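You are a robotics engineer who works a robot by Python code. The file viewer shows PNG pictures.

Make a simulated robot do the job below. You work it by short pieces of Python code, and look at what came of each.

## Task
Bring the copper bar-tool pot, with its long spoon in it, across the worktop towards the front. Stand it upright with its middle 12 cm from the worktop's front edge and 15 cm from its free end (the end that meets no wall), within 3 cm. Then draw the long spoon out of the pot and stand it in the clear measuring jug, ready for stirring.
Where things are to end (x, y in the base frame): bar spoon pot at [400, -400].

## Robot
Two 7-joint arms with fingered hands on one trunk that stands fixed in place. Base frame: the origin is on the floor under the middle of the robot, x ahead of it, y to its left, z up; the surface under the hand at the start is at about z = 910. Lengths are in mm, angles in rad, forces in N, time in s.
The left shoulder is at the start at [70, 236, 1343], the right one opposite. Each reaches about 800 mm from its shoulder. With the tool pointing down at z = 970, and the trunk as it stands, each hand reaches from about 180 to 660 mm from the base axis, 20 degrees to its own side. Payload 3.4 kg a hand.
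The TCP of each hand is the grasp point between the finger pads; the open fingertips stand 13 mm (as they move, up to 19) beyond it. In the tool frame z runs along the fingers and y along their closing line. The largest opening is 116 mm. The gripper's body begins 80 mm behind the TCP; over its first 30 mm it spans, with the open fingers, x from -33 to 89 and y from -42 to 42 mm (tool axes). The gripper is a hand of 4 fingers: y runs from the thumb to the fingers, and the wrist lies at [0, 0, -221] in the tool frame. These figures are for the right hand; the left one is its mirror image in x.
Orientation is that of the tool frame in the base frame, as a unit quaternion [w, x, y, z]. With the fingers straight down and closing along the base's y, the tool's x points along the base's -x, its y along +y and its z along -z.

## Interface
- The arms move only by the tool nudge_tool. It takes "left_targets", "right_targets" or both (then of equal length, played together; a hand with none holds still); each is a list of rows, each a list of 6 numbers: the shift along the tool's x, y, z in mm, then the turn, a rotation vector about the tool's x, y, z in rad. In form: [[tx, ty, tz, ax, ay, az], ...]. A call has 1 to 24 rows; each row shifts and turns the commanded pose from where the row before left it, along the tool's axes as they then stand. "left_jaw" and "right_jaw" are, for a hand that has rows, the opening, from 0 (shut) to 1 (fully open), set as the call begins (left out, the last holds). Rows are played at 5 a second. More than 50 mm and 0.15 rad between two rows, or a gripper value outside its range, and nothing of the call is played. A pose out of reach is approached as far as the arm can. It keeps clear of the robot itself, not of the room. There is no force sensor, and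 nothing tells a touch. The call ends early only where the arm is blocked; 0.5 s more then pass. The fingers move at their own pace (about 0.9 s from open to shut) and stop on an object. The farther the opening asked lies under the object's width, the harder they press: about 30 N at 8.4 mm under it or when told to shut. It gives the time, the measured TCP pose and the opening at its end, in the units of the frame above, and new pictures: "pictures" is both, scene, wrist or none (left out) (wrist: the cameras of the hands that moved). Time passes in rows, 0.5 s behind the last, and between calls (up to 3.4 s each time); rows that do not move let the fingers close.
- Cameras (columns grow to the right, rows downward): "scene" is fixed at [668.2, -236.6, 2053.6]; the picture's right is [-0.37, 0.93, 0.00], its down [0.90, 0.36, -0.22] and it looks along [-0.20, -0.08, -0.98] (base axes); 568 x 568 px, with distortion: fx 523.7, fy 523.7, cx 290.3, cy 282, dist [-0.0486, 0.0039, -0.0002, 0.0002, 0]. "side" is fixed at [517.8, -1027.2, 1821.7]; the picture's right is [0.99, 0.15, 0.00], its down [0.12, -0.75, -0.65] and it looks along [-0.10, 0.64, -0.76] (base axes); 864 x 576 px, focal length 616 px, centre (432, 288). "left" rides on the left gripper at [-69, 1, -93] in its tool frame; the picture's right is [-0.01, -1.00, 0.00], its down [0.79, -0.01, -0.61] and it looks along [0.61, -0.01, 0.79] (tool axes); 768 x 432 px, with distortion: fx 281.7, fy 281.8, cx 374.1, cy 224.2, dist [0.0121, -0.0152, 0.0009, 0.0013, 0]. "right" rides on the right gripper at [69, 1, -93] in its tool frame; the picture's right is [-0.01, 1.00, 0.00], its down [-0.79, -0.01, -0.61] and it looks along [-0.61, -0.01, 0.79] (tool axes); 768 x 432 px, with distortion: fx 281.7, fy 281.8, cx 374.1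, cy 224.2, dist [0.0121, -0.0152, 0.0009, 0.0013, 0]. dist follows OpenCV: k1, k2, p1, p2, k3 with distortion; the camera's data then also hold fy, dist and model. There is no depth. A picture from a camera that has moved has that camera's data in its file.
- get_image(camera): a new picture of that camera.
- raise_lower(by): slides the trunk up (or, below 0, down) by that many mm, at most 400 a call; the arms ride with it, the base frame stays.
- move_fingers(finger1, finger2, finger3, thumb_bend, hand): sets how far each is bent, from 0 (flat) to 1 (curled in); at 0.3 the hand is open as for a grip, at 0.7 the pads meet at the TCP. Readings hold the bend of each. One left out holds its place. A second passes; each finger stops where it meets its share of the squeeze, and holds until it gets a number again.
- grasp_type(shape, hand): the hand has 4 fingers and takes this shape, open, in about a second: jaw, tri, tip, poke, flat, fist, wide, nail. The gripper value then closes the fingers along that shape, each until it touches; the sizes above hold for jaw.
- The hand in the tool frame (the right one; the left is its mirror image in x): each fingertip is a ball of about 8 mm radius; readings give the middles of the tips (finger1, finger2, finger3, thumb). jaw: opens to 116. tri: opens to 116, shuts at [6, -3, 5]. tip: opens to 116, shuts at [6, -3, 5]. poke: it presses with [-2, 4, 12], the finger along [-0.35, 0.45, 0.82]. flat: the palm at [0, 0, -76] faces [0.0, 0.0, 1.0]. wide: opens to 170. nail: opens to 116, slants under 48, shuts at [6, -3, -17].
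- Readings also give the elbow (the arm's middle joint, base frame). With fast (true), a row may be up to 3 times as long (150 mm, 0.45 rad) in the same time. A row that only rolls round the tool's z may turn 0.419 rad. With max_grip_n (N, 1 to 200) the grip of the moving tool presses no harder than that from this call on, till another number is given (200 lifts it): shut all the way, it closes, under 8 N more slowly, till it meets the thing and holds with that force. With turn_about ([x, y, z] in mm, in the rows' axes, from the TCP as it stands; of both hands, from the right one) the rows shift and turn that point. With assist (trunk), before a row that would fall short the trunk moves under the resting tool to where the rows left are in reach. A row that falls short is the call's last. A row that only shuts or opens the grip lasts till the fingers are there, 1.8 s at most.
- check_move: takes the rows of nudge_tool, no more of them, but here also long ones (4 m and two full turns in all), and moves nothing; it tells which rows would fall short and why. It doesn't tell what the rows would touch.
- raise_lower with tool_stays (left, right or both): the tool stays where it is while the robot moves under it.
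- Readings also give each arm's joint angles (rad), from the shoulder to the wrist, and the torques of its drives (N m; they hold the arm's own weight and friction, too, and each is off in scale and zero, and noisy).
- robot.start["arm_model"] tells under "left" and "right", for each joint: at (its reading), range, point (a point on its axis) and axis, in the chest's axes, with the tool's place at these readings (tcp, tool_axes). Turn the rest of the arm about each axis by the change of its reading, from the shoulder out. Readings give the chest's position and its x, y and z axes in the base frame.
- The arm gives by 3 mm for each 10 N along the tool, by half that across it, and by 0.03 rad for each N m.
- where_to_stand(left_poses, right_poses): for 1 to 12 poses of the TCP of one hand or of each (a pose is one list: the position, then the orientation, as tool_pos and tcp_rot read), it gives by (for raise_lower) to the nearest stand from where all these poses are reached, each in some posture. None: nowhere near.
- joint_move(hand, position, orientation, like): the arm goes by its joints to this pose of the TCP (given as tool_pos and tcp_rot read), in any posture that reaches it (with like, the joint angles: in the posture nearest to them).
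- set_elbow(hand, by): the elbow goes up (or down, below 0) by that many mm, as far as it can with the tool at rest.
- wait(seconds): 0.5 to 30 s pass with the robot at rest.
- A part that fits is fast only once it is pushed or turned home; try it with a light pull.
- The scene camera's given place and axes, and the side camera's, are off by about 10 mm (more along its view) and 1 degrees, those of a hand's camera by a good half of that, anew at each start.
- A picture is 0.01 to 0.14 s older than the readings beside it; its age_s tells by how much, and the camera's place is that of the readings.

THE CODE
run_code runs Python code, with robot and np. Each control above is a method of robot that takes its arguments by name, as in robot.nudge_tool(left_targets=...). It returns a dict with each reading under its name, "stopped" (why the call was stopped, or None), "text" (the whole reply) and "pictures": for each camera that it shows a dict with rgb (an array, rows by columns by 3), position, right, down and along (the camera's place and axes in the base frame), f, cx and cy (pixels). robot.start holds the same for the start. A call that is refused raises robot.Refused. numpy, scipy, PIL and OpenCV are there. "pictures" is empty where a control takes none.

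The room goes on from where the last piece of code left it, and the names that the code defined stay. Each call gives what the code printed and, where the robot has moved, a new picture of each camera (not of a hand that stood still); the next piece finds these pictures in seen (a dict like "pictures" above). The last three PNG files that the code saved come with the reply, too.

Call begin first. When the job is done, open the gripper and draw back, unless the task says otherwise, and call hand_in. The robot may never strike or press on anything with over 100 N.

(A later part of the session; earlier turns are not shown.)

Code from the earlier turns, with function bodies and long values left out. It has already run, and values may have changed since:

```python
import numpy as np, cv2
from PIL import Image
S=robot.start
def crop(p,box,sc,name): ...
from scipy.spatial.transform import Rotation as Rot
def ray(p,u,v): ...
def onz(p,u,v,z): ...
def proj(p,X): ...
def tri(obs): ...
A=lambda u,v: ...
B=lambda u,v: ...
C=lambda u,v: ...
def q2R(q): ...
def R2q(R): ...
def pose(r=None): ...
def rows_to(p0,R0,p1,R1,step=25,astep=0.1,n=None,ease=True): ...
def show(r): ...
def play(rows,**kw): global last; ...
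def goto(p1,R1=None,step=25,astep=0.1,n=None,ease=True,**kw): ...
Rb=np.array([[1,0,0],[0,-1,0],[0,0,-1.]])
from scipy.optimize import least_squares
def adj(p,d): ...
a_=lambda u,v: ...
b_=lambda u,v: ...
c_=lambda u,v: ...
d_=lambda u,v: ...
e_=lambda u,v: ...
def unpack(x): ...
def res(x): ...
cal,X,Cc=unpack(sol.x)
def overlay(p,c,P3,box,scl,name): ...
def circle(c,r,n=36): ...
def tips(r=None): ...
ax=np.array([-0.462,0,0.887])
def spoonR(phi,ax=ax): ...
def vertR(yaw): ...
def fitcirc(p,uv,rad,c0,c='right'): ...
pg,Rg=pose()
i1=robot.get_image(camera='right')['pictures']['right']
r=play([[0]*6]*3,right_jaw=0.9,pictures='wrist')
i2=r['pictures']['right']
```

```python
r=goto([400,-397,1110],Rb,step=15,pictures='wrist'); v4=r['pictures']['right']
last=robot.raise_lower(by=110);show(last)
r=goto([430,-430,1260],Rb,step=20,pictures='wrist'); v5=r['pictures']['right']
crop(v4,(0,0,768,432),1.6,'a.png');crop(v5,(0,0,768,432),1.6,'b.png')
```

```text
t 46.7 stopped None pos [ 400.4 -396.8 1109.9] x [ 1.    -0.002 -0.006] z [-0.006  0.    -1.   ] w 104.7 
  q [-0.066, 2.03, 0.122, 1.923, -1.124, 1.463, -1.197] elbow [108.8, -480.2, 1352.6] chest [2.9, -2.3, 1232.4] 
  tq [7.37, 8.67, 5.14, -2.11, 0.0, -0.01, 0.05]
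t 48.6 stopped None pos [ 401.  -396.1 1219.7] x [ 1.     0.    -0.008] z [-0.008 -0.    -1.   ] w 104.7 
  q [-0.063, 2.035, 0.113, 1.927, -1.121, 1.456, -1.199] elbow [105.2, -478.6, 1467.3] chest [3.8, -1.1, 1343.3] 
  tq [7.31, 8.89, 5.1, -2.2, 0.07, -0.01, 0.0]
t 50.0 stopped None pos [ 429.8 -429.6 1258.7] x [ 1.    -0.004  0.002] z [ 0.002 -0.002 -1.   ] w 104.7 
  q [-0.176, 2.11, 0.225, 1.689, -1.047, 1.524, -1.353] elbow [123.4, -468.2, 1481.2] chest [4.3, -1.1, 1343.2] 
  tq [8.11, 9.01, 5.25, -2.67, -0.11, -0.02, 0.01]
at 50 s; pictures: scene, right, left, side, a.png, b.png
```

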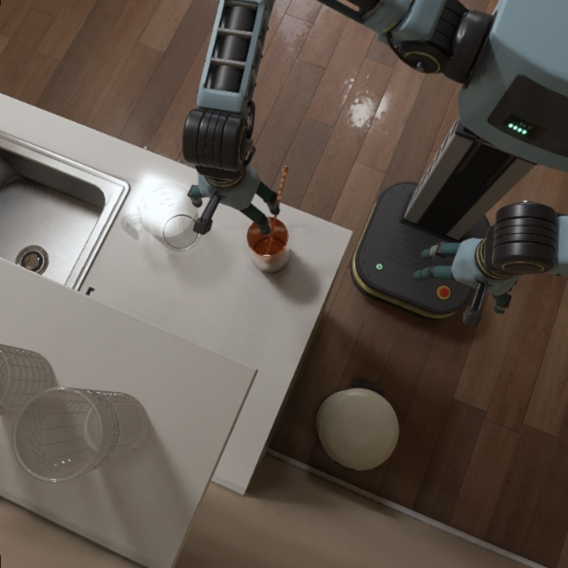

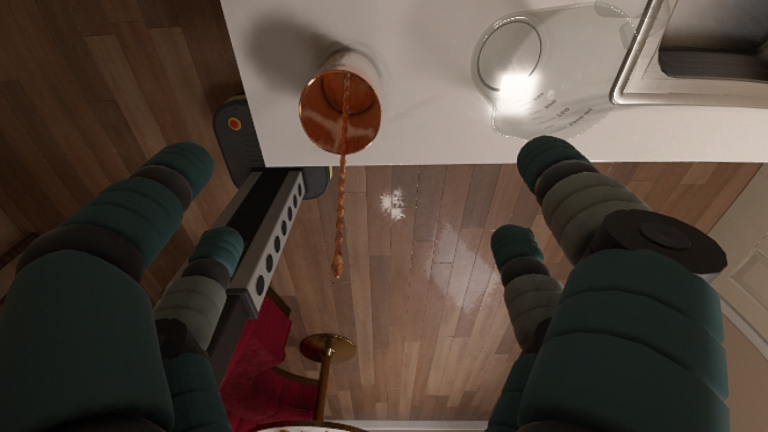

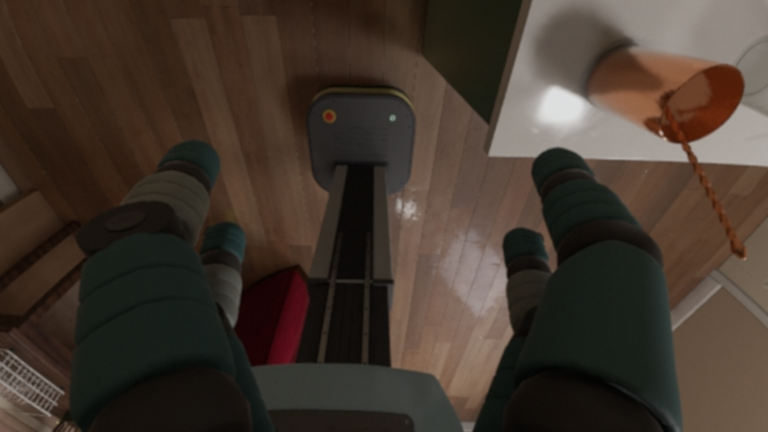

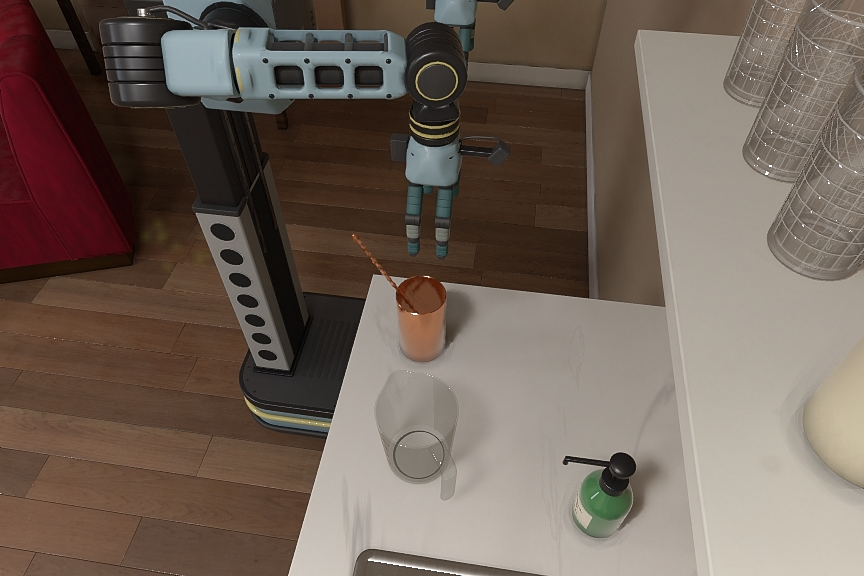

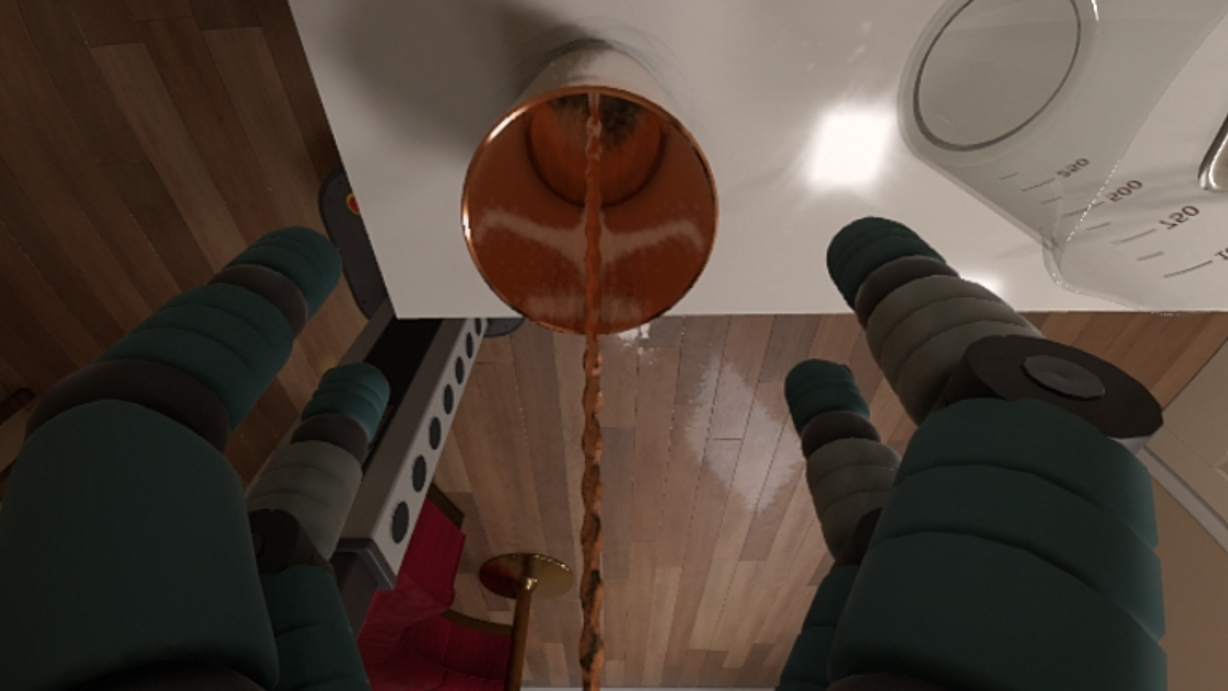

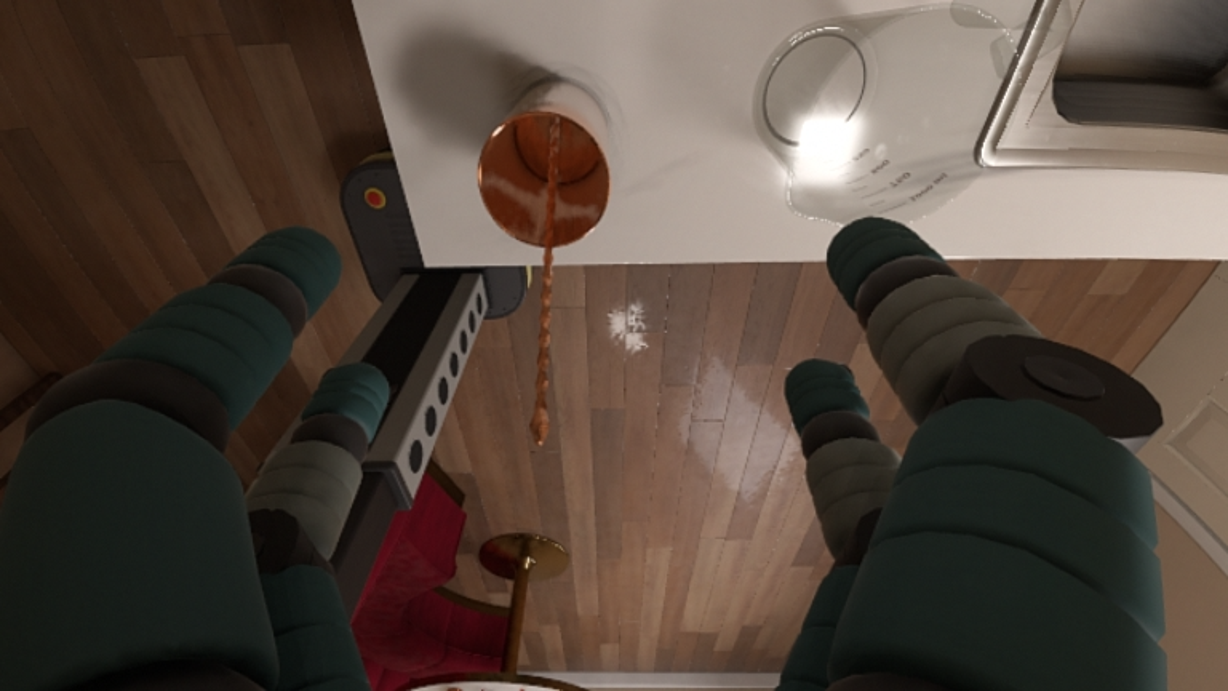

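```python
s5=seen['side'];c5=seen['scene']
print('pot',fitcirc(v4,[(288.5,132),(449,130),(369,53),(369,209)],41.3,[400,-397,1053]))
print('pot',fitcirc(v5,[(298.5,112),(381.5,111),(341,68.5),(341,154)],41.3,[400,-397,1053]))
A5=adj(v5,cal['right']);S5=adj(s5,cal['side']);C5=adj(c5,cal['scene'])
print('corner',onz(A5,265,167,911),onz(adj(v4,cal['right']),248,198.5,911))
print('knob',tri([(A5,337,265),(S5,355.5,238),(C5,285.5,170)]))
r=goto([470,-600,1270],Rb,step=25,pictures='wrist'); v6=r['pictures']['right']
crop(v6,(220,0,540,240),4,'a.png');crop(s5,(330,210,490,510),4,'b.png')
```

```text
pot (array([ 399.866, -396.094, 1053.202]), np.float64(0.08297822521961962))
pot (array([ 401.653, -396.334, 1056.169]), np.float64(0.03432981086968567))
corner [ 275.591 -242.439  911.   ] [ 275.781 -244.01   911.   ]
knob (array([ 303.9, -396. , 1167.6]), [0.1, 0.1, 0.2])
t 52.9 stopped None pos [ 468.8 -601.3 1273.1] x [ 1.    -0.004  0.004] z [ 0.004 -0.004 -1.   ] w 104.7 
  q [-0.686, 2.218, 0.353, 0.777, -0.93, 1.628, -2.007] elbow [200.8, -449.1, 1459.3] chest [3.4, -3.0, 1342.3] 
  tq [10.68, 8.34, 2.84, -2.76, -0.08, -0.08, 0.03]
at 53 s; pictures: scene, right, side, a.png, b.png
```

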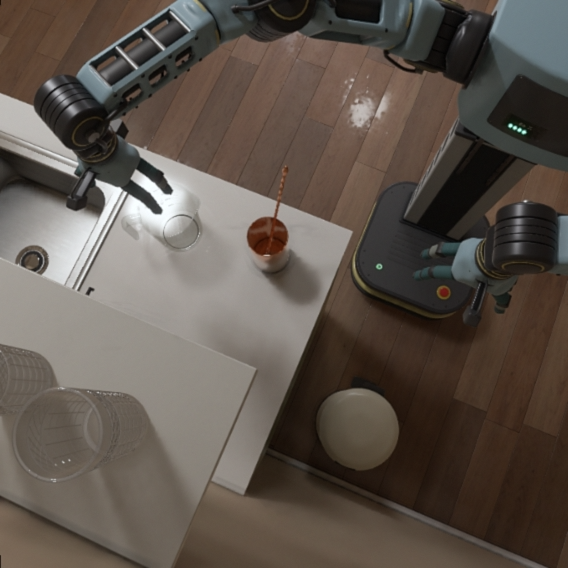

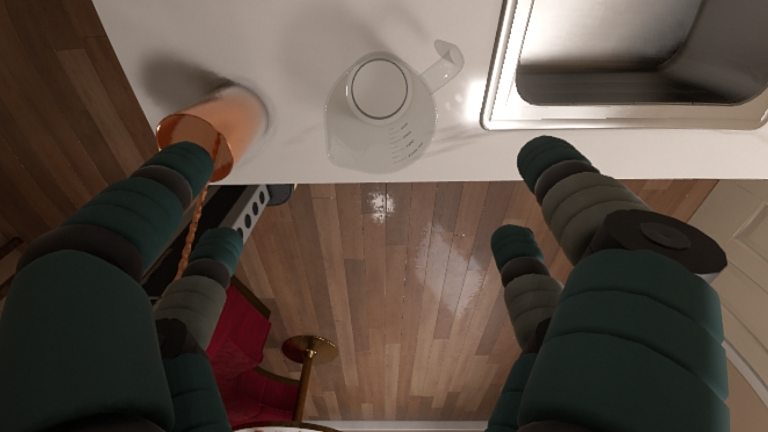

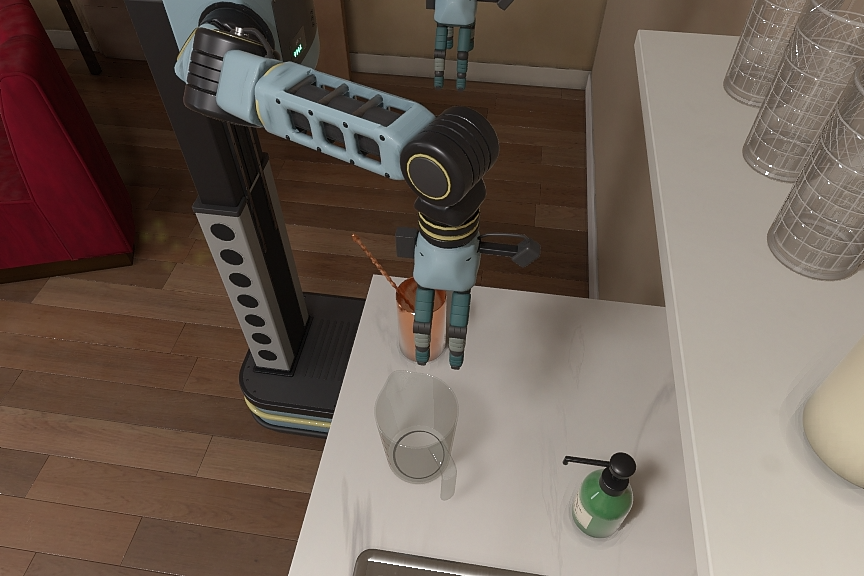

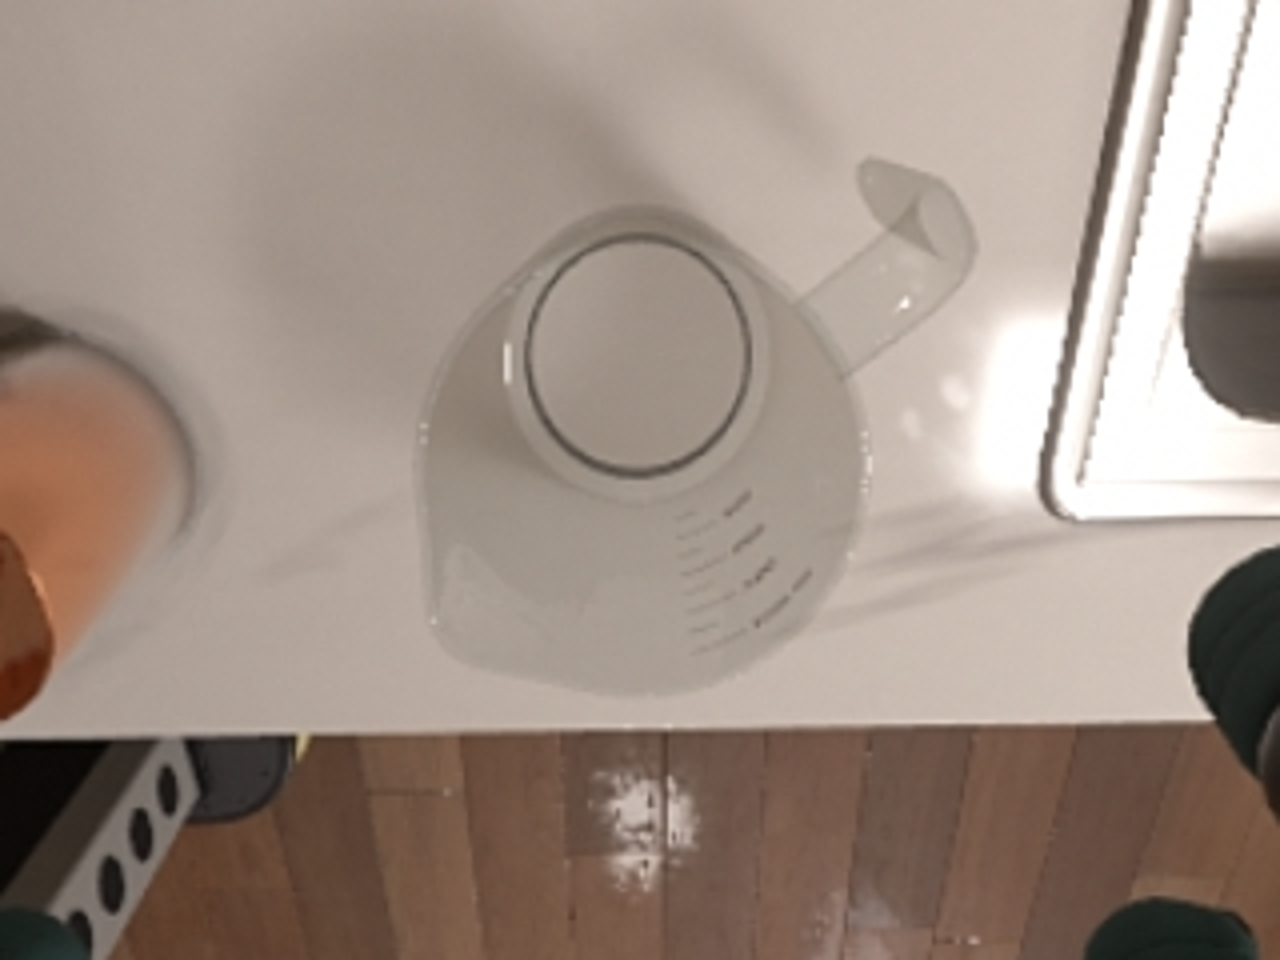

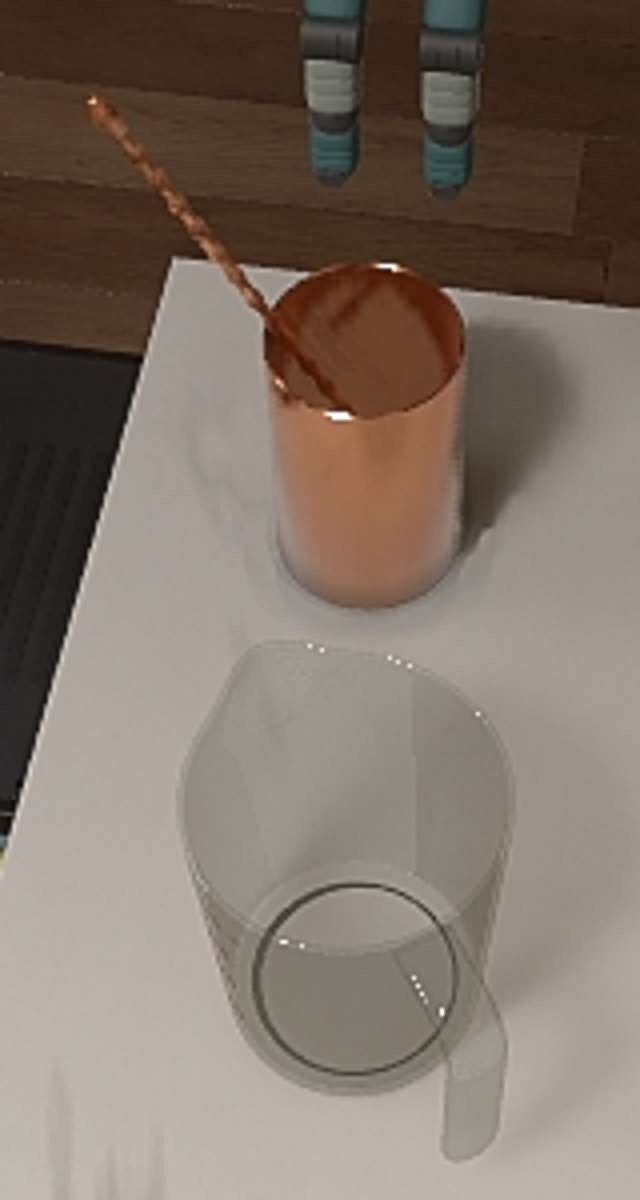

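```python
A6=adj(v6,cal['right'])
ob=[(A6,220+u/4-.5,v/4-.5) for u,v in [(872,465),(645,697),(415,460),(480,305),(790,295),(810,630)]]+[(S5,330+u/4-.5,210+v/4-.5) for u,v in [(177,795),(516,790),(345,955),(480,712),(230,910)]]
s=least_squares(lambda x:[np.linalg.norm(onz(q,u,v,x[2])[:2]-x[:2])-x[3] for q,u,v in ob],[430,-608,1060,60]);jug=s.x;print(jug,s.fun)
print('spout',tri([(A6,220+440/4,645/4),(S5,330+258/4,210+645/4)]))
print('base',onz(A6,220+638/4,354/4,913),onz(A6,220+503/4,354/4,913),onz(A6,220+771/4,354/4,913))
knob=np.array([303.9,-396,1167.6])
def chain(p0,R0,L,**kw):
    rows=[]
    for p,R in L:
        rows+=rows_to(p0,R0,p,R,**kw);p0,R0=np.array(p,float),R
    return rows
p0,R0=pose()
for ph in (45,60,75):
    R=spoonR(np.radians(ph));g=knob-45*ax
    pre=g-80*R[:,2]
    L=[([400,-560,1290],vertR(np.radians(ph)-.5)),(pre+[0,0,120],R),(pre,R),(g,R),(g+[80,0,20],vertR(np.radians(ph))),([400,-396,1340],vertR(np.radians(ph))),([430,-608,1340],vertR(0)),([430,-608,1160],vertR(0))]
    print(ph,pre,robot.check_move(right_targets=chain(p0,R0,L,n=1))['text'])
```

```text
[ 429.562 -608.586 1059.199   59.229] [-0.124 -0.514  0.271  0.299 -1.55   1.352 -0.147  0.931  1.085 -0.619 -0.985]
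spout (array([ 387.5, -551.1, 1057.3]), [0.8, 0.8])
base [ 431.781 -609.05   913.   ] [ 432.664 -560.05   913.   ] [ 430.899 -657.225  913.   ]
45 [ 274.514 -452.569 1101.55 ] right hand would fall short: row 3, 4, 5 (row 3: joint 6, 7 at its end (1 is at the shoulder); short by 98.0 mm and 0.0 rad; another posture of the arm reaches the last pose; with assist the robot looks for a place from which the rows are in reach)
right fingertips at the last pose, as now bent (base frame): [[435.0, -667.0, 1178.0], [435.0, -667.0, 1140.0], [435.0, -547.0, 1140.0], [435.0, -547.0, 1177.0]]
60 [ 289.21  -465.282 1109.205] right hand would fall short: row 2, 3, 4, 5 (row 2: joint 6, 7 at its end (1 is at the shoulder); short by 17.0 mm and 0.07 rad; another posture of the arm reaches the last pose; with assist the robot looks for a place from which the rows are in reach)
right fingertips at the last pose, as now bent (base frame): [[435.0, -667.0, 1178.0], [435.0, -667.0, 1140.0], [435.0, -547.0, 1140.0], [435.0, -547.0, 1177.0]]
75 [ 306.324 -473.274 1118.119] right hand would fall short: row 2, 3, 4, 5 (row 2: joint 6, 7 at its end (1 is at the shoulder); short by 59.0 mm and 0.297 rad; another posture of the arm reaches the last pose; with assist the robot looks for a place from which the rows are in reach)
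right fingertips at the last pose, as now bent (base frame): [[435.0, -667.0, 1177.0], [435.0, -667.0, 1139.0], [435.0, -547.0, 1140.0], [435.0, -547.0, 1177.0]]
at 53 s; pictures: scene, side
```

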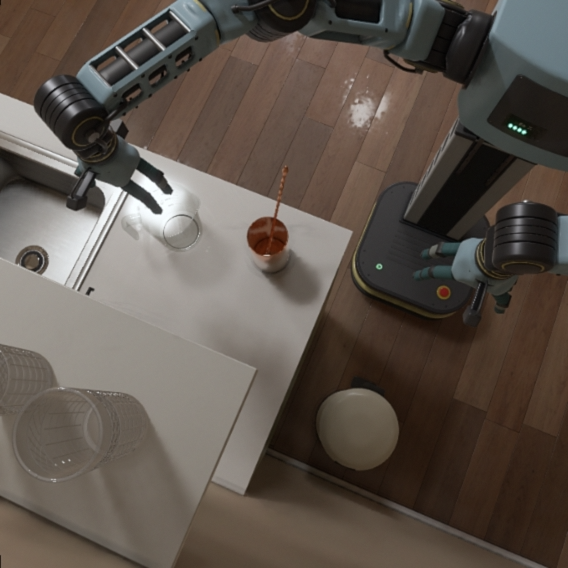

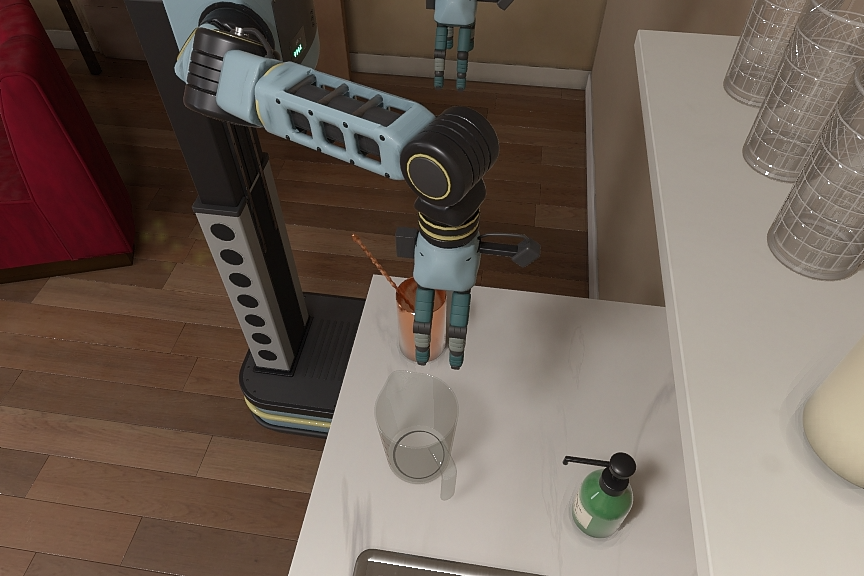

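```python
M=S['arm_model']['right'];q0=np.array(M['at']);rng_=np.array(M['range']);PT=np.array(M['point']);AX=np.array(M['axis']);AX/=np.linalg.norm(AX,axis=1)[:,None]
T0=np.array(M['tcp']);R00=np.array(M['tool_axes']).T
def fk(q,cz=1343,full=False):
    R=np.eye(3);t=np.zeros(3);J=[]
    for i in range(7):
        J.append(R@PT[i]+t)
        Ri=Rot.from_rotvec(AX[i]*(q[i]-q0[i])).as_matrix();ti=PT[i]-Ri@PT[i]
        t=R@ti+t;R=R@Ri
    c=np.array([4.,-3,cz])
    if full: return np.array(J)+c
    return R@T0+t+c,R@R00
print(fk(np.array(last['right_joint angles'])),pose())
def ik(p,R,qi,cz=1343,w=0.0):
    def f(q):
        a,B_=fk(q,cz);return np.r_[(a-p),200*Rot.from_matrix(R.T@B_).as_rotvec(),w*((q-rng_.mean(1))/(np.ptp(rng_,axis=1)/2))**3]
    s=least_squares(f,np.clip(qi,rng_[:,0]+.01,rng_[:,1]-.01),bounds=(rng_[:,0],rng_[:,1]),max_nfev=60)
    return s.x,np.linalg.norm(s.fun[:6])
marg=lambda q:np.minimum(q-rng_[:,0],rng_[:,1]-q).min()
rs=np.random.RandomState(0)
for cz in (1343,1200):
  for ph in (30,45,60):
    R=spoonR(np.radians(ph));g=knob-45*ax;out=[]
    for k in range(10):
        q,e=ik(g,R,rs.uniform(rng_[:,0],rng_[:,1]),cz,w=1.0)
        if e<2 and not any(np.abs(q-o).max()<.3 for o in out): out.append(q)
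    for q in out: print(cz,ph,q.round(2),round(marg(q),2),fk(q,cz,True)[3].round())
```

```text
(array([ 466.503, -598.971, 1277.36 ]), array([[ 1.   , -0.001,  0.009],
       [-0.001, -1.   , -0.008],
       [ 0.009,  0.008, -1.   ]])) (array([ 468.8, -601.3, 1273.1]), array([[ 1.   , -0.004,  0.004],
       [-0.004, -1.   , -0.004],
       [ 0.004,  0.004, -1.   ]]))
1343 30 [-0.52  0.1   0.84  1.75  2.44 -1.44 -0.44] 0.42 [ -45. -285. 1099.]
1343 30 [ 2.65  1.49  2.28  1.74 -2.07 -1.74 -1.8 ] 0.26 [  88. -511. 1337.]
1343 30 [ 0.04  1.64 -1.35  1.75 -2.11 -1.71 -1.78] 0.3 [  78. -512. 1334.]
1343 45 [ 0.03  1.65 -1.25  1.6  -2.33 -1.69 -1.63] 0.32 [  80. -512. 1338.]
1343 45 [-0.4   0.24  0.86  1.6   2.35 -1.67 -0.37] 0.33 [ -12. -324. 1096.]
1343 45 [2.68 1.47 2.33 1.6  0.85 1.72 1.48] 0.23 [  92. -511. 1342.]
1343 45 [ 2.4   2.54 -2.57  1.6   2.83 -1.44 -0.74] 0.0 [ -56. -406. 1168.]
1343 45 [-0.77  0.64  0.56  1.6  -0.27  1.43  2.37] 0.39 [ -57. -413. 1175.]
1343 60 [-0.39  0.5   0.73  1.47  2.42 -1.79 -0.45] 0.22 [   4. -385. 1122.]
1343 60 [-1.14  1.33  0.34  1.47 -2.86 -1.6  -1.25] 0.0 [  33. -505. 1297.]
1343 60 [2.74 1.49 2.43 1.47 0.59 1.72 1.64] 0.14 [  93. -511. 1339.]
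1343 60 [ 0.15  1.63 -1.21  1.47  0.55  1.7   1.67] 0.31 [  83. -511. 1334.]
1200 30 [-0.16 -0.06  1.2   2.15 -1.    1.5  -2.92] 0.09 [  37. -248.  928.]
1200 30 [-0.33  0.02  1.12  2.15  2.26 -1.37  0.13] 0.36 [  -5. -267.  938.]
1200 30 [-0.91  0.38  0.93  2.15 -0.26  1.03  2.72] 0.24 [-112. -359. 1036.]
1200 30 [ 0.58  2.14 -1.64  2.15 -2.13 -1.52 -1.56] 0.36 [   3. -483. 1302.]
1200 30 [2.82 0.89 2.03 2.15 1.3  1.96 1.39] 0.04 [ 131. -466. 1340.]
1200 30 [ 0.7   2.14 -1.71  2.15  0.97  1.47  1.61] 0.36 [ -12. -482. 1293.]
1200 45 [ 0.51  2.1  -1.48  1.98 -2.32 -1.58 -1.4 ] 0.43 [  17. -487. 1301.]
1200 45 [-0.13  0.16  1.14  1.98 -0.92  1.68 -2.92] 0.08 [  50. -307.  936.]
1200 45 [ 0.76  2.1  -1.63  1.98  0.73  1.5   1.82] 0.47 [  -8. -487. 1281.]
1200 45 [ 2.79  0.87  2.09  1.98 -2.01 -1.97 -1.67] 0.04 [ 139. -462. 1343.]
1200 45 [-0.28  0.24  1.08  1.98  2.33 -1.56  0.12] 0.44 [  14. -326.  947.]
1200 60 [-0.11  0.38  1.04  1.8  -0.83  1.82 -2.97] 0.03 [  60. -363.  956.]
1200 60 [2.77 0.88 2.18 1.8  0.96 1.97 1.56] 0.04 [ 142. -462. 1341.]
1200 60 [-0.81  0.79  0.93  1.8  -0.27  1.48  2.77] 0.23 [ -44. -448. 1067.]
1200 60 [-0.27  0.48  0.99  1.8   2.43 -1.71  0.06] 0.3 [  25. -384.  973.]
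1200 60 [ 0.37  2.05 -1.27  1.8  -2.48 -1.67 -1.29] 0.34 [  42. -492. 1299.]
at 53 s; pictures: none, as the robot has not moved
```

```python
def leanR(head,lean,toolhead):
    a=np.array([np.sin(lean)*np.cos(head),np.sin(lean)*np.sin(head),np.cos(lean)])
    z=np.array([np.cos(toolhead),np.sin(toolhead),0.]);z-=a*(z@a);z/=np.linalg.norm(z)
    return np.c_[a,np.cross(z,a),z]
D=np.radians
def sim(L,q,cz):
    p0,R0=L[0];out=[]
    q,e=ik(p0,R0,q,cz,w=1.)
    print('  ',q.round(2),round(marg(q),2),round(e,1),fk(q,cz,True)[3].round())
    for p,R in L[1:]:
        rv=Rot.from_matrix(R0.T@R).as_rotvec();m=9;em=0;dq=0
        for s in np.linspace(0,1,7)[1:]:
            qn,e=ik(np.array(p0)+(np.array(p)-np.array(p0))*s,R0@Rot.from_rotvec(rv*s).as_matrix(),q,cz,w=1.);m=min(m,marg(qn));em=max(e,em);dq=max(dq,np.abs(qn-q).max());q=qn
        print('  ',q.round(2),round(m,2),round(em,1),round(dq,2),fk(q,cz,True)[3].round());p0,R0=p,R
ph=50;R=spoonR(D(ph));g=knob-45*ax;pre=g-80*R[:,2]
Rj=leanR(D(60),D(32),D(-10));fj=np.array([430-20,-609-35,914])
L=[(pre+[0,-30,170],R),(pre,R),(g,R),(np.array([400,-396,1175.]),vertR(D(45))),(np.array([400,-396,1335.]),vertR(D(45))),(np.array([430,-609,1335.]),vertR(D(-10))),(np.array([430,-609,1175.]),vertR(D(-10))),(fj+243*Rj[:,0],Rj),(fj+243*Rj[:,0]-80*Rj[:,2],Rj)]
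for cz in (1343,1280):
  for qi in ([0.03,1.65,-1.25,1.6,-2.33,-1.69,-1.63],[0.03,1.65,-1.25,1.6,0.81,1.69,1.51],[-0.4,0.24,0.86,1.6,2.35,-1.67,-0.37]):
    print(cz);sim(L,np.array(qi),cz)
```

```text
1343
   [ 0.72  2.05 -1.66  1.57 -2.47 -1.84 -1.15] 0.17 0.0 [   3. -493. 1417.]
   [-0.08  1.54 -1.22  1.25 -2.41 -1.93 -1.53] 0.07 0.0 0.19 [  78. -510. 1309.]
   [ 0.01  1.65 -1.19  1.56 -2.41 -1.69 -1.58] 0.11 0.0 0.06 [  82. -512. 1338.]
   [-0.06  1.99 -0.99  1.83 -2.22 -1.29 -1.13] 0.39 0.0 0.09 [  92. -496. 1433.]
   [ 0.53  2.3  -1.1   2.   -2.37 -1.15 -0.65] 0.27 0.0 0.1 [  -0. -457. 1491.]
   [ 1.1   2.26 -1.4   1.99 -1.7  -0.31 -1.27] 0.21 0.0 0.28 [ -62. -466. 1417.]
   [ 0.31  1.98 -1.32  1.82 -1.35 -1.   -1.51] 0.33 0.0 0.16 [  53. -499. 1425.]
   [-0.23  1.94 -0.75  2.01 -0.86 -0.99 -2.46] 0.51 0.0 0.16 [ 109. -499. 1417.]
   [ 0.01  2.07 -1.16  2.25 -0.98 -1.16 -2.43] 0.27 0.0 0.07 [  82. -490. 1451.]
1343
   [ 1.04  2.07 -1.8   1.57  0.55  1.76  2.11] 0.25 0.0 [ -24. -490. 1392.]
   [-0.12  1.54 -1.18  1.25  0.73  1.93  1.61] 0.07 0.0 0.28 [  78. -510. 1309.]
   [ 0.14  1.64 -1.31  1.56  0.72  1.68  1.57] 0.11 0.0 0.07 [  80. -512. 1337.]
   [ 0.22  1.94 -1.16  1.83  0.81  1.21  2.09] 0.4 0.0 0.09 [  66. -502. 1418.]
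   [ 0.61  2.27 -1.13  2.    0.71  1.11  2.54] 0.29 0.0 0.09 [  -9. -462. 1480.]
   [ 1.2   2.25 -1.44  1.99  1.37  0.25  1.91] 0.23 0.0 0.28 [ -67. -467. 1402.]
   [ 0.51  1.96 -1.45  1.82  1.73  0.93  1.61] 0.34 0.0 0.15 [  36. -500. 1414.]
   [ 0.38  1.81 -1.22  2.01  2.23  0.84  0.52] 0.51 0.0 0.19 [  66. -509. 1384.]
   [ 0.43  2.01 -1.46  2.25  2.11  1.01  0.61] 0.27 0.0 0.05 [  36. -496. 1428.]
1343
   [-0.29  0.52  1.21  1.57  2.49 -1.82  0.1 ] 0.18 0.0 [  17. -397. 1126.]
   [-0.42  0.48  0.86  1.25  2.46 -1.91 -0.5 ] 0.1 0.0 0.1 [  -7. -382. 1123.]
   [-0.39  0.32  0.82  1.56  2.37 -1.72 -0.39] 0.13 0.0 0.06 [  -7. -344. 1103.]
   [-0.31  0.4   0.86  1.83  2.05 -1.43  0.31] 0.35 0.0 0.12 [  14. -364. 1106.]
   [-0.14  0.62  1.    2.    2.07 -1.41  0.8 ] 0.51 0.0 0.08 [  57. -417. 1136.]
   [-0.07  0.55  1.11  1.99  1.23 -1.01  1.09] 0.5 0.0 0.19 [  69. -403. 1124.]
   [-0.16  0.26  1.05  1.82  1.48 -0.83  0.53] 0.53 0.0 0.11 [  45. -331. 1087.]
   [-0.35  0.27  0.68  2.01  0.89 -0.49  0.6 ] 0.51 0.0 0.16 [   4. -327. 1093.]
   [-0.56  0.08  0.83  2.25  1.09 -0.55  0.44] 0.27 0.0 0.04 [ -55. -280. 1103.]
1280
   [ 0.83  2.19 -1.57  1.65 -2.48 -1.77 -0.96] 0.23 0.0 [ -30. -476. 1372.]
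   [ 0.28  1.77 -1.54  1.47 -2.4  -1.9  -1.5 ] 0.11 0.0 0.15 [  65. -511. 1306.]
   [ 0.21  1.85 -1.33  1.75 -2.37 -1.67 -1.53] 0.15 0.0 0.05 [  67. -507. 1331.]
   [ 0.18  2.14 -1.09  1.94 -2.24 -1.25 -0.99] 0.41 0.0 0.11 [  61. -480. 1408.]
   [ 0.69  2.35 -1.02  1.99 -2.46 -1.1  -0.39] 0.22 0.0 0.11 [ -28. -448. 1425.]
   [ 1.03  2.32 -1.19  1.98 -1.92 -0.21 -0.91] 0.15 0.0 0.25 [ -67. -455. 1376.]
   [ 0.59  2.13 -1.39  1.93 -1.42 -0.8  -1.47] 0.27 0.0 0.16 [   8. -484. 1385.]
   [-0.02  2.13 -0.87  2.13 -0.79 -0.91 -2.42] 0.38 0.0 0.18 [  91. -481. 1406.]
   [ 0.28  2.27 -1.26  2.37 -0.96 -0.98 -2.41] 0.14 0.0 0.07 [  37. -464. 1432.]
1280
   [ 1.08  2.2  -1.65  1.65  0.55  1.7   2.29] 0.31 0.0 [ -51. -475. 1344.]
   [ 0.49  1.77 -1.7   1.47  0.71  1.88  1.67] 0.13 0.0 0.21 [  55. -510. 1302.]
   [ 0.5   1.84 -1.55  1.75  0.7   1.62  1.66] 0.18 0.0 0.05 [  50. -508. 1322.]
   [ 0.38  2.09 -1.19  1.94  0.79  1.17  2.23] 0.47 0.0 0.1 [  38. -487. 1390.]
   [ 0.69  2.35 -1.02  1.99  0.67  1.1   2.75] 0.22 0.0 0.09 [ -29. -449. 1425.]
   [ 1.03  2.32 -1.19  1.98  1.23  0.21  2.23] 0.15 0.0 0.24 [ -67. -455. 1376.]
   [ 0.78  2.12 -1.5   1.93  1.66  0.7   1.66] 0.28 0.0 0.15 [ -10. -485. 1366.]
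   [ 0.46  1.99 -1.18  2.13  2.34  0.74  0.49] 0.38 0.0 0.2 [  42. -498. 1363.]
   [ 0.62  2.22 -1.46  2.37  2.17  0.82  0.59] 0.14 0.0 0.06 [ -10. -471. 1399.]
1280
   [-0.18  0.58  1.29  1.65  2.47 -1.78  0.31] 0.23 0.0 [  40. -410. 1069.]
   [-0.42  0.42  1.01  1.47  2.47 -1.85 -0.27] 0.15 0.0 0.1 [ -13. -372. 1056.]
   [-0.37  0.3   0.94  1.75  2.37 -1.67 -0.17] 0.18 0.0 0.05 [  -4. -339. 1037.]
   [-0.27  0.46  0.92  1.94  2.05 -1.42  0.51] 0.39 0.0 0.12 [  26. -379. 1050.]
   [-0.03  0.77  1.    1.99  2.08 -1.4   0.97] 0.51 0.0 0.08 [  81. -445. 1101.]
   [-0.04  0.74  1.12  1.98  1.22 -1.06  1.26] 0.52 0.0 0.2 [  76. -440. 1095.]
   [-0.13  0.34  1.08  1.93  1.35 -0.9   0.77] 0.52 0.0 0.09 [  53. -353. 1032.]
   [-0.27  0.3   0.76  2.13  0.79 -0.7   0.75] 0.38 0.0 0.13 [  22. -337. 1029.]
   [-0.46  0.11  0.94  2.37  0.97 -0.76  0.64] 0.14 0.0 0.04 [ -32. -292. 1032.]
at 53 s; pictures: none, as the robot has not moved
```

```python
r=goto([320,-620,1330],Rb,step=30)
qn=np.array(last['right_joint angles'])
pS=np.array([360.,-620,1330]);RS=vertR(D(15))
qS,e=ik(pS,RS,np.array([-0.07,0.55,1.11,1.99,1.5,-1.2,1.0]),w=1.);print(qS,e)
for s in np.linspace(0,1,9):
    q=qn+(qS-qn)*s;print(fk(q)[0].round(),fk(q,full=True)[[3,5]].round().tolist())
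```

```text
t 55.1 stopped None pos [ 320.9 -620.5 1329.8] x [ 1.    -0.002  0.004] z [ 0.004  0.002 -1.   ] w 104.7 
  q [0.311, 2.065, -0.237, 1.253, -1.147, 1.806, -1.972] elbow [57.3, -480.0, 1471.3] chest [2.6, -2.2, 1342.6] 
  tq [3.86, 11.94, 4.41, -2.19, 0.06, -0.04, 0.01]
[-0.196  0.747  1.339  1.581  1.891 -1.411  0.67 ] 0.0017689671888535905
[ 319. -619. 1333.] [[59.0, -481.0, 1470.0], [318.0, -619.0, 1555.0]]
[ 464. -521. 1362.] [[77.0, -496.0, 1436.0], [346.0, -604.0, 1530.0]]
[ 534. -465. 1474.] [[90.0, -506.0, 1398.0], [358.0, -596.0, 1510.0]]
[ 537. -510. 1584.] [[96.0, -510.0, 1357.0], [356.0, -597.0, 1492.0]]
[ 512. -622. 1610.] [[97.0, -509.0, 1316.0], [340.0, -608.0, 1471.0]]
[ 488. -720. 1541.] [[92.0, -502.0, 1274.0], [311.0, -627.0, 1445.0]]
[ 468. -744. 1436.] [[80.0, -489.0, 1234.0], [269.0, -648.0, 1413.0]]
[ 433. -697. 1359.] [[64.0, -469.0, 1197.0], [214.0, -667.0, 1373.0]]
[ 360. -620. 1330.] [[43.0, -443.0, 1164.0], [146.0, -677.0, 1330.0]]
at 55 s; pictures: scene, right, side
```

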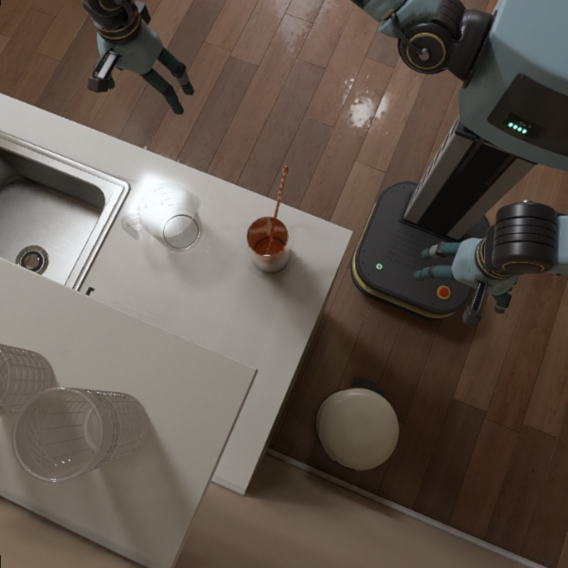

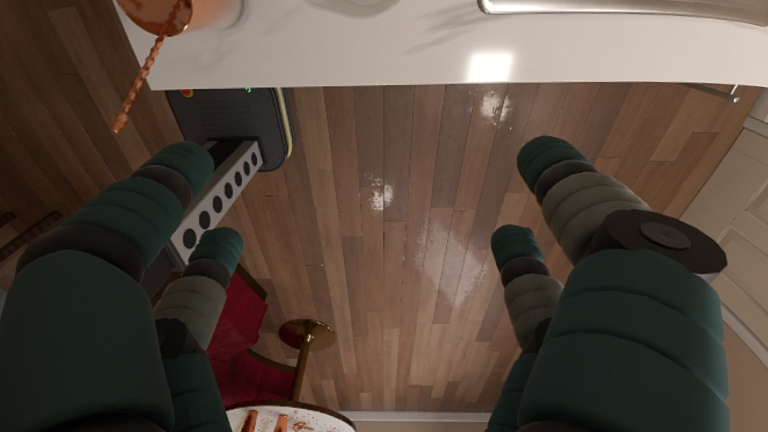

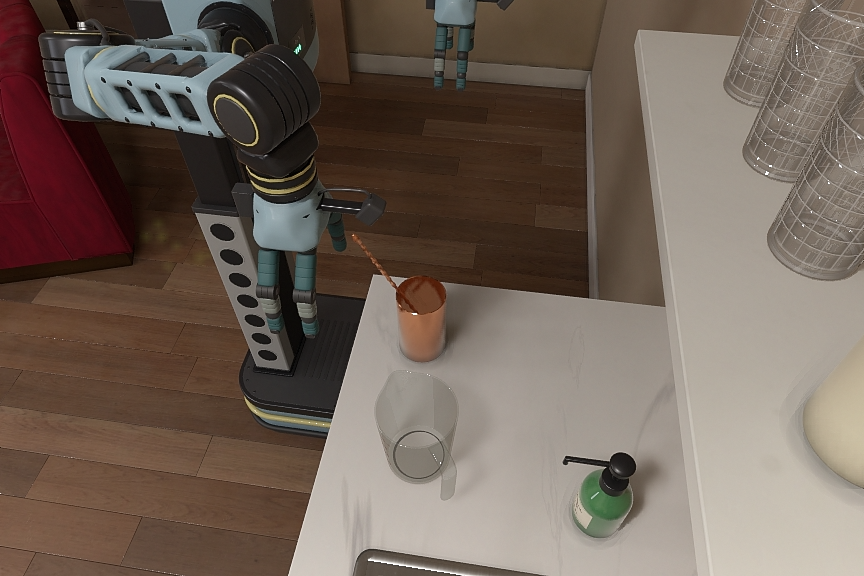

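```python
try:
    last=robot.joint_move(hand='right',position=[float(a) for a in pS],orientation=R2q(RS),like=[float(a) for a in qS]);show(last)
except robot.Refused as e: print('refused',e)
```

```text
t 59.1 stopped None pos [ 359.8 -620.2 1329.9] x [ 0.002 -0.004  1.   ] z [ 0.967  0.257 -0.001] w 104.7 
  q [0.393, 2.318, -1.377, 1.592, 1.1, 1.293, 2.463] elbow [13.2, -455.4, 1500.3] chest [2.2, -2.3, 1342.7] 
  tq [1.05, 12.02, 3.1, -3.29, 0.71, 0.49, 0.06]
at 59 s; pictures: scene, right, side
```

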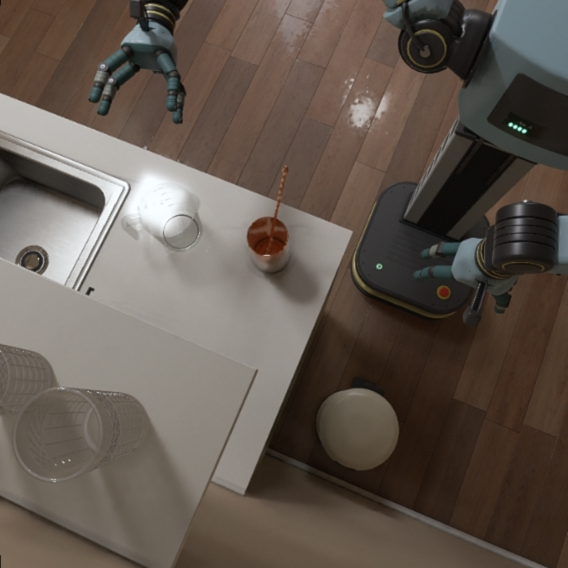

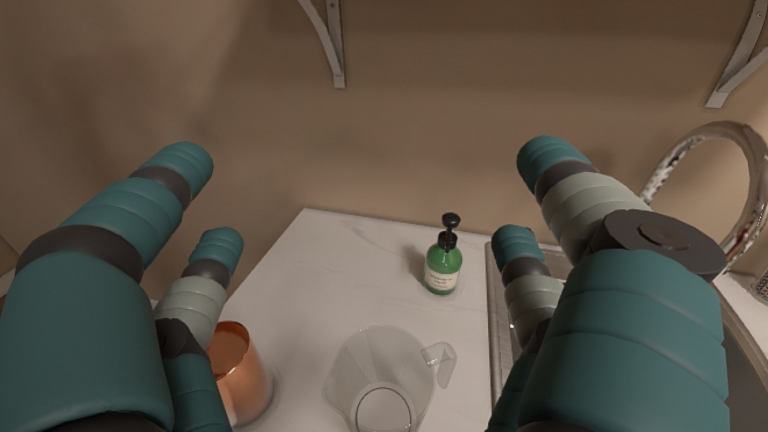

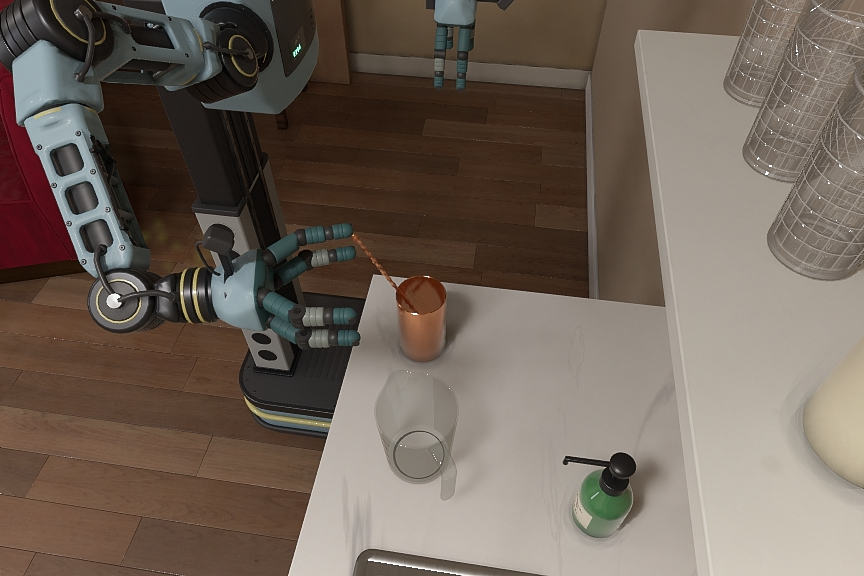

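```python
p0,R0=pose()
for ph in (35,42,50):
    R=spoonR(D(ph));g=knob-45*ax;pre=g-70*R[:,2]
    L=[(pre+[0,-30,150],R),(pre,R),(g,R),(np.array([400,-396,1175.]),vertR(D(40))),(np.array([400,-396,1335.]),vertR(D(40))),(np.array([430,-609,1335.]),vertR(D(0))),(np.array([430,-609,1175.]),vertR(D(0))),(fj+243*Rj[:,0],Rj),(fj+243*Rj[:,0]-80*Rj[:,2],Rj)]
    print(ph,robot.check_move(right_targets=chain(p0,R0,L,n=2))['text'])
r=play([[0]*6]*2,right_jaw=0.0,max_grip_n=20,pictures='both');print(r['right_fingertips'])
crop(r['pictures']['side'],(200,210,400,380),5,'a.png');crop(r['pictures']['scene'],(80,0,220,140),6,'b.png')
```

```text
35 every row is in reach
right fingertips at the last pose, as now bent (base frame): [[399.0, -555.0, 1178.0], [389.0, -573.0, 1146.0], [407.0, -471.0, 1085.0], [417.0, -454.0, 1116.0]]
42 every row is in reach
right fingertips at the last pose, as now bent (base frame): [[399.0, -555.0, 1178.0], [389.0, -573.0, 1146.0], [407.0, -471.0, 1085.0], [417.0, -454.0, 1116.0]]
50 every row is in reach
right fingertips at the last pose, as now bent (base frame): [[399.0, -555.0, 1178.0], [389.0, -573.0, 1146.0], [407.0, -471.0, 1085.0], [417.0, -454.0, 1116.0]]
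t 63.8 stopped None pos [ 359.7 -620.3 1329.8] x [ 0.    -0.001  1.   ] z [0.965 0.262 0.   ] w 0.0 
  q [0.393, 2.318, -1.377, 1.592, 1.1, 1.293, 2.461] elbow [13.2, -455.4, 1500.3] chest [2.2, -2.3, 1342.7] 
  tq [1.06, 11.53, 3.42, -3.42, 0.65, 0.54, 0.04]
[[19.1, 6.2, 4.0], [-19.4, 4.6, 3.5], [-18.9, -5.3, 3.9], [18.0, -2.9, 3.7]]
Traceback (most recent call last):
  File "code23", line 8, in <module>
    crop(r['pictures']['side'],(200,210,400,380),5,'a.png');crop(r['pictures']['scene'],(80,0,220,140),6,'b.png')
         ~~~~~~~~~~~~~^^^^^^^^
KeyError: 'side'
at 64 s; pictures: scene, right, side
```

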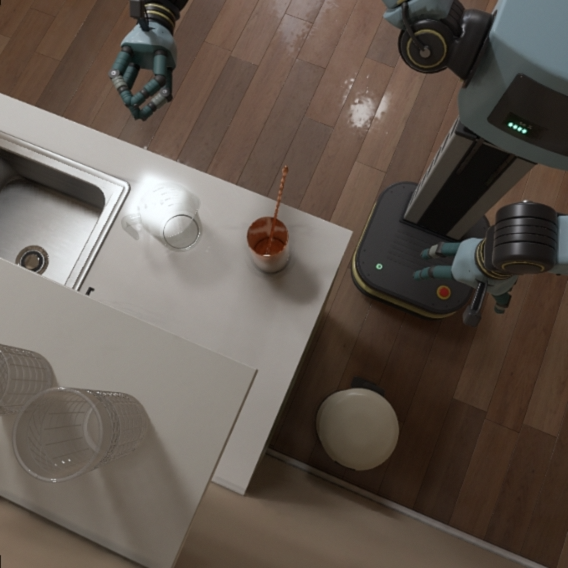

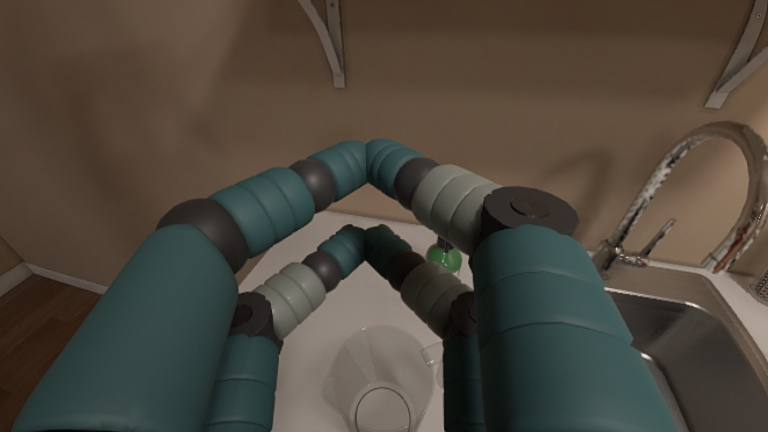

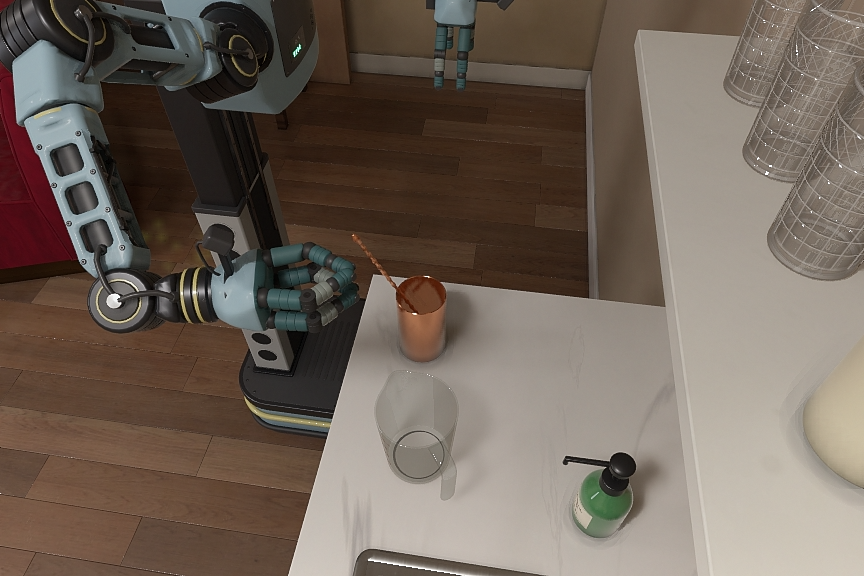

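```python
R=spoonR(D(40));g=knob-47*ax;pre=g-70*R[:,2];print(g,pre,R)
r=goto(pre+[-10,-40,130],R,step=25,astep=0.08,right_jaw=0.48)
r=goto(pre,R,step=20,pictures='wrist');w1=r['pictures']['right'];s1=robot.get_image(camera='side')['pictures']['side']
line=[knob-t*ax for t in range(0,131,10)]
overlay(w1,'right',line+tips(),(134,0,634,432),2.4,'a.png');overlay(s1,'side',line+tips(),(270,200,470,380),5,'b.png')
```

```text
[ 325.614 -396.    1125.911] [ 278.05  -440.995 1101.137] [[-0.462  0.57   0.679]
 [ 0.    -0.766  0.643]
 [ 0.887  0.297  0.354]]
t 66.9 stopped None pos [ 268.3 -480.5 1230.9] x [-0.459  0.003  0.888] z [0.687 0.635 0.353] w 54.8 
  q [0.586, 2.007, -1.775, 1.674, 0.834, 1.854, 1.756] elbow [15.1, -495.0, 1416.0] chest [2.1, -2.3, 1342.7] 
  tq [-0.2, 9.67, 2.29, -1.32, 0.32, 0.76, 0.0]
t 69.6 stopped None pos [ 278.4 -442.  1100.6] x [-0.464  0.005  0.886] z [0.678 0.645 0.352] w 54.8 
  q [0.517, 1.574, -1.909, 1.428, 0.876, 1.897, 1.48] elbow [77.9, -509.6, 1316.5] chest [2.4, -2.2, 1342.7] 
  tq [1.39, 9.77, 1.14, -0.84, 0.19, 0.69, 0.01]
at 70 s; pictures: scene, right, side, a.png, b.png
```

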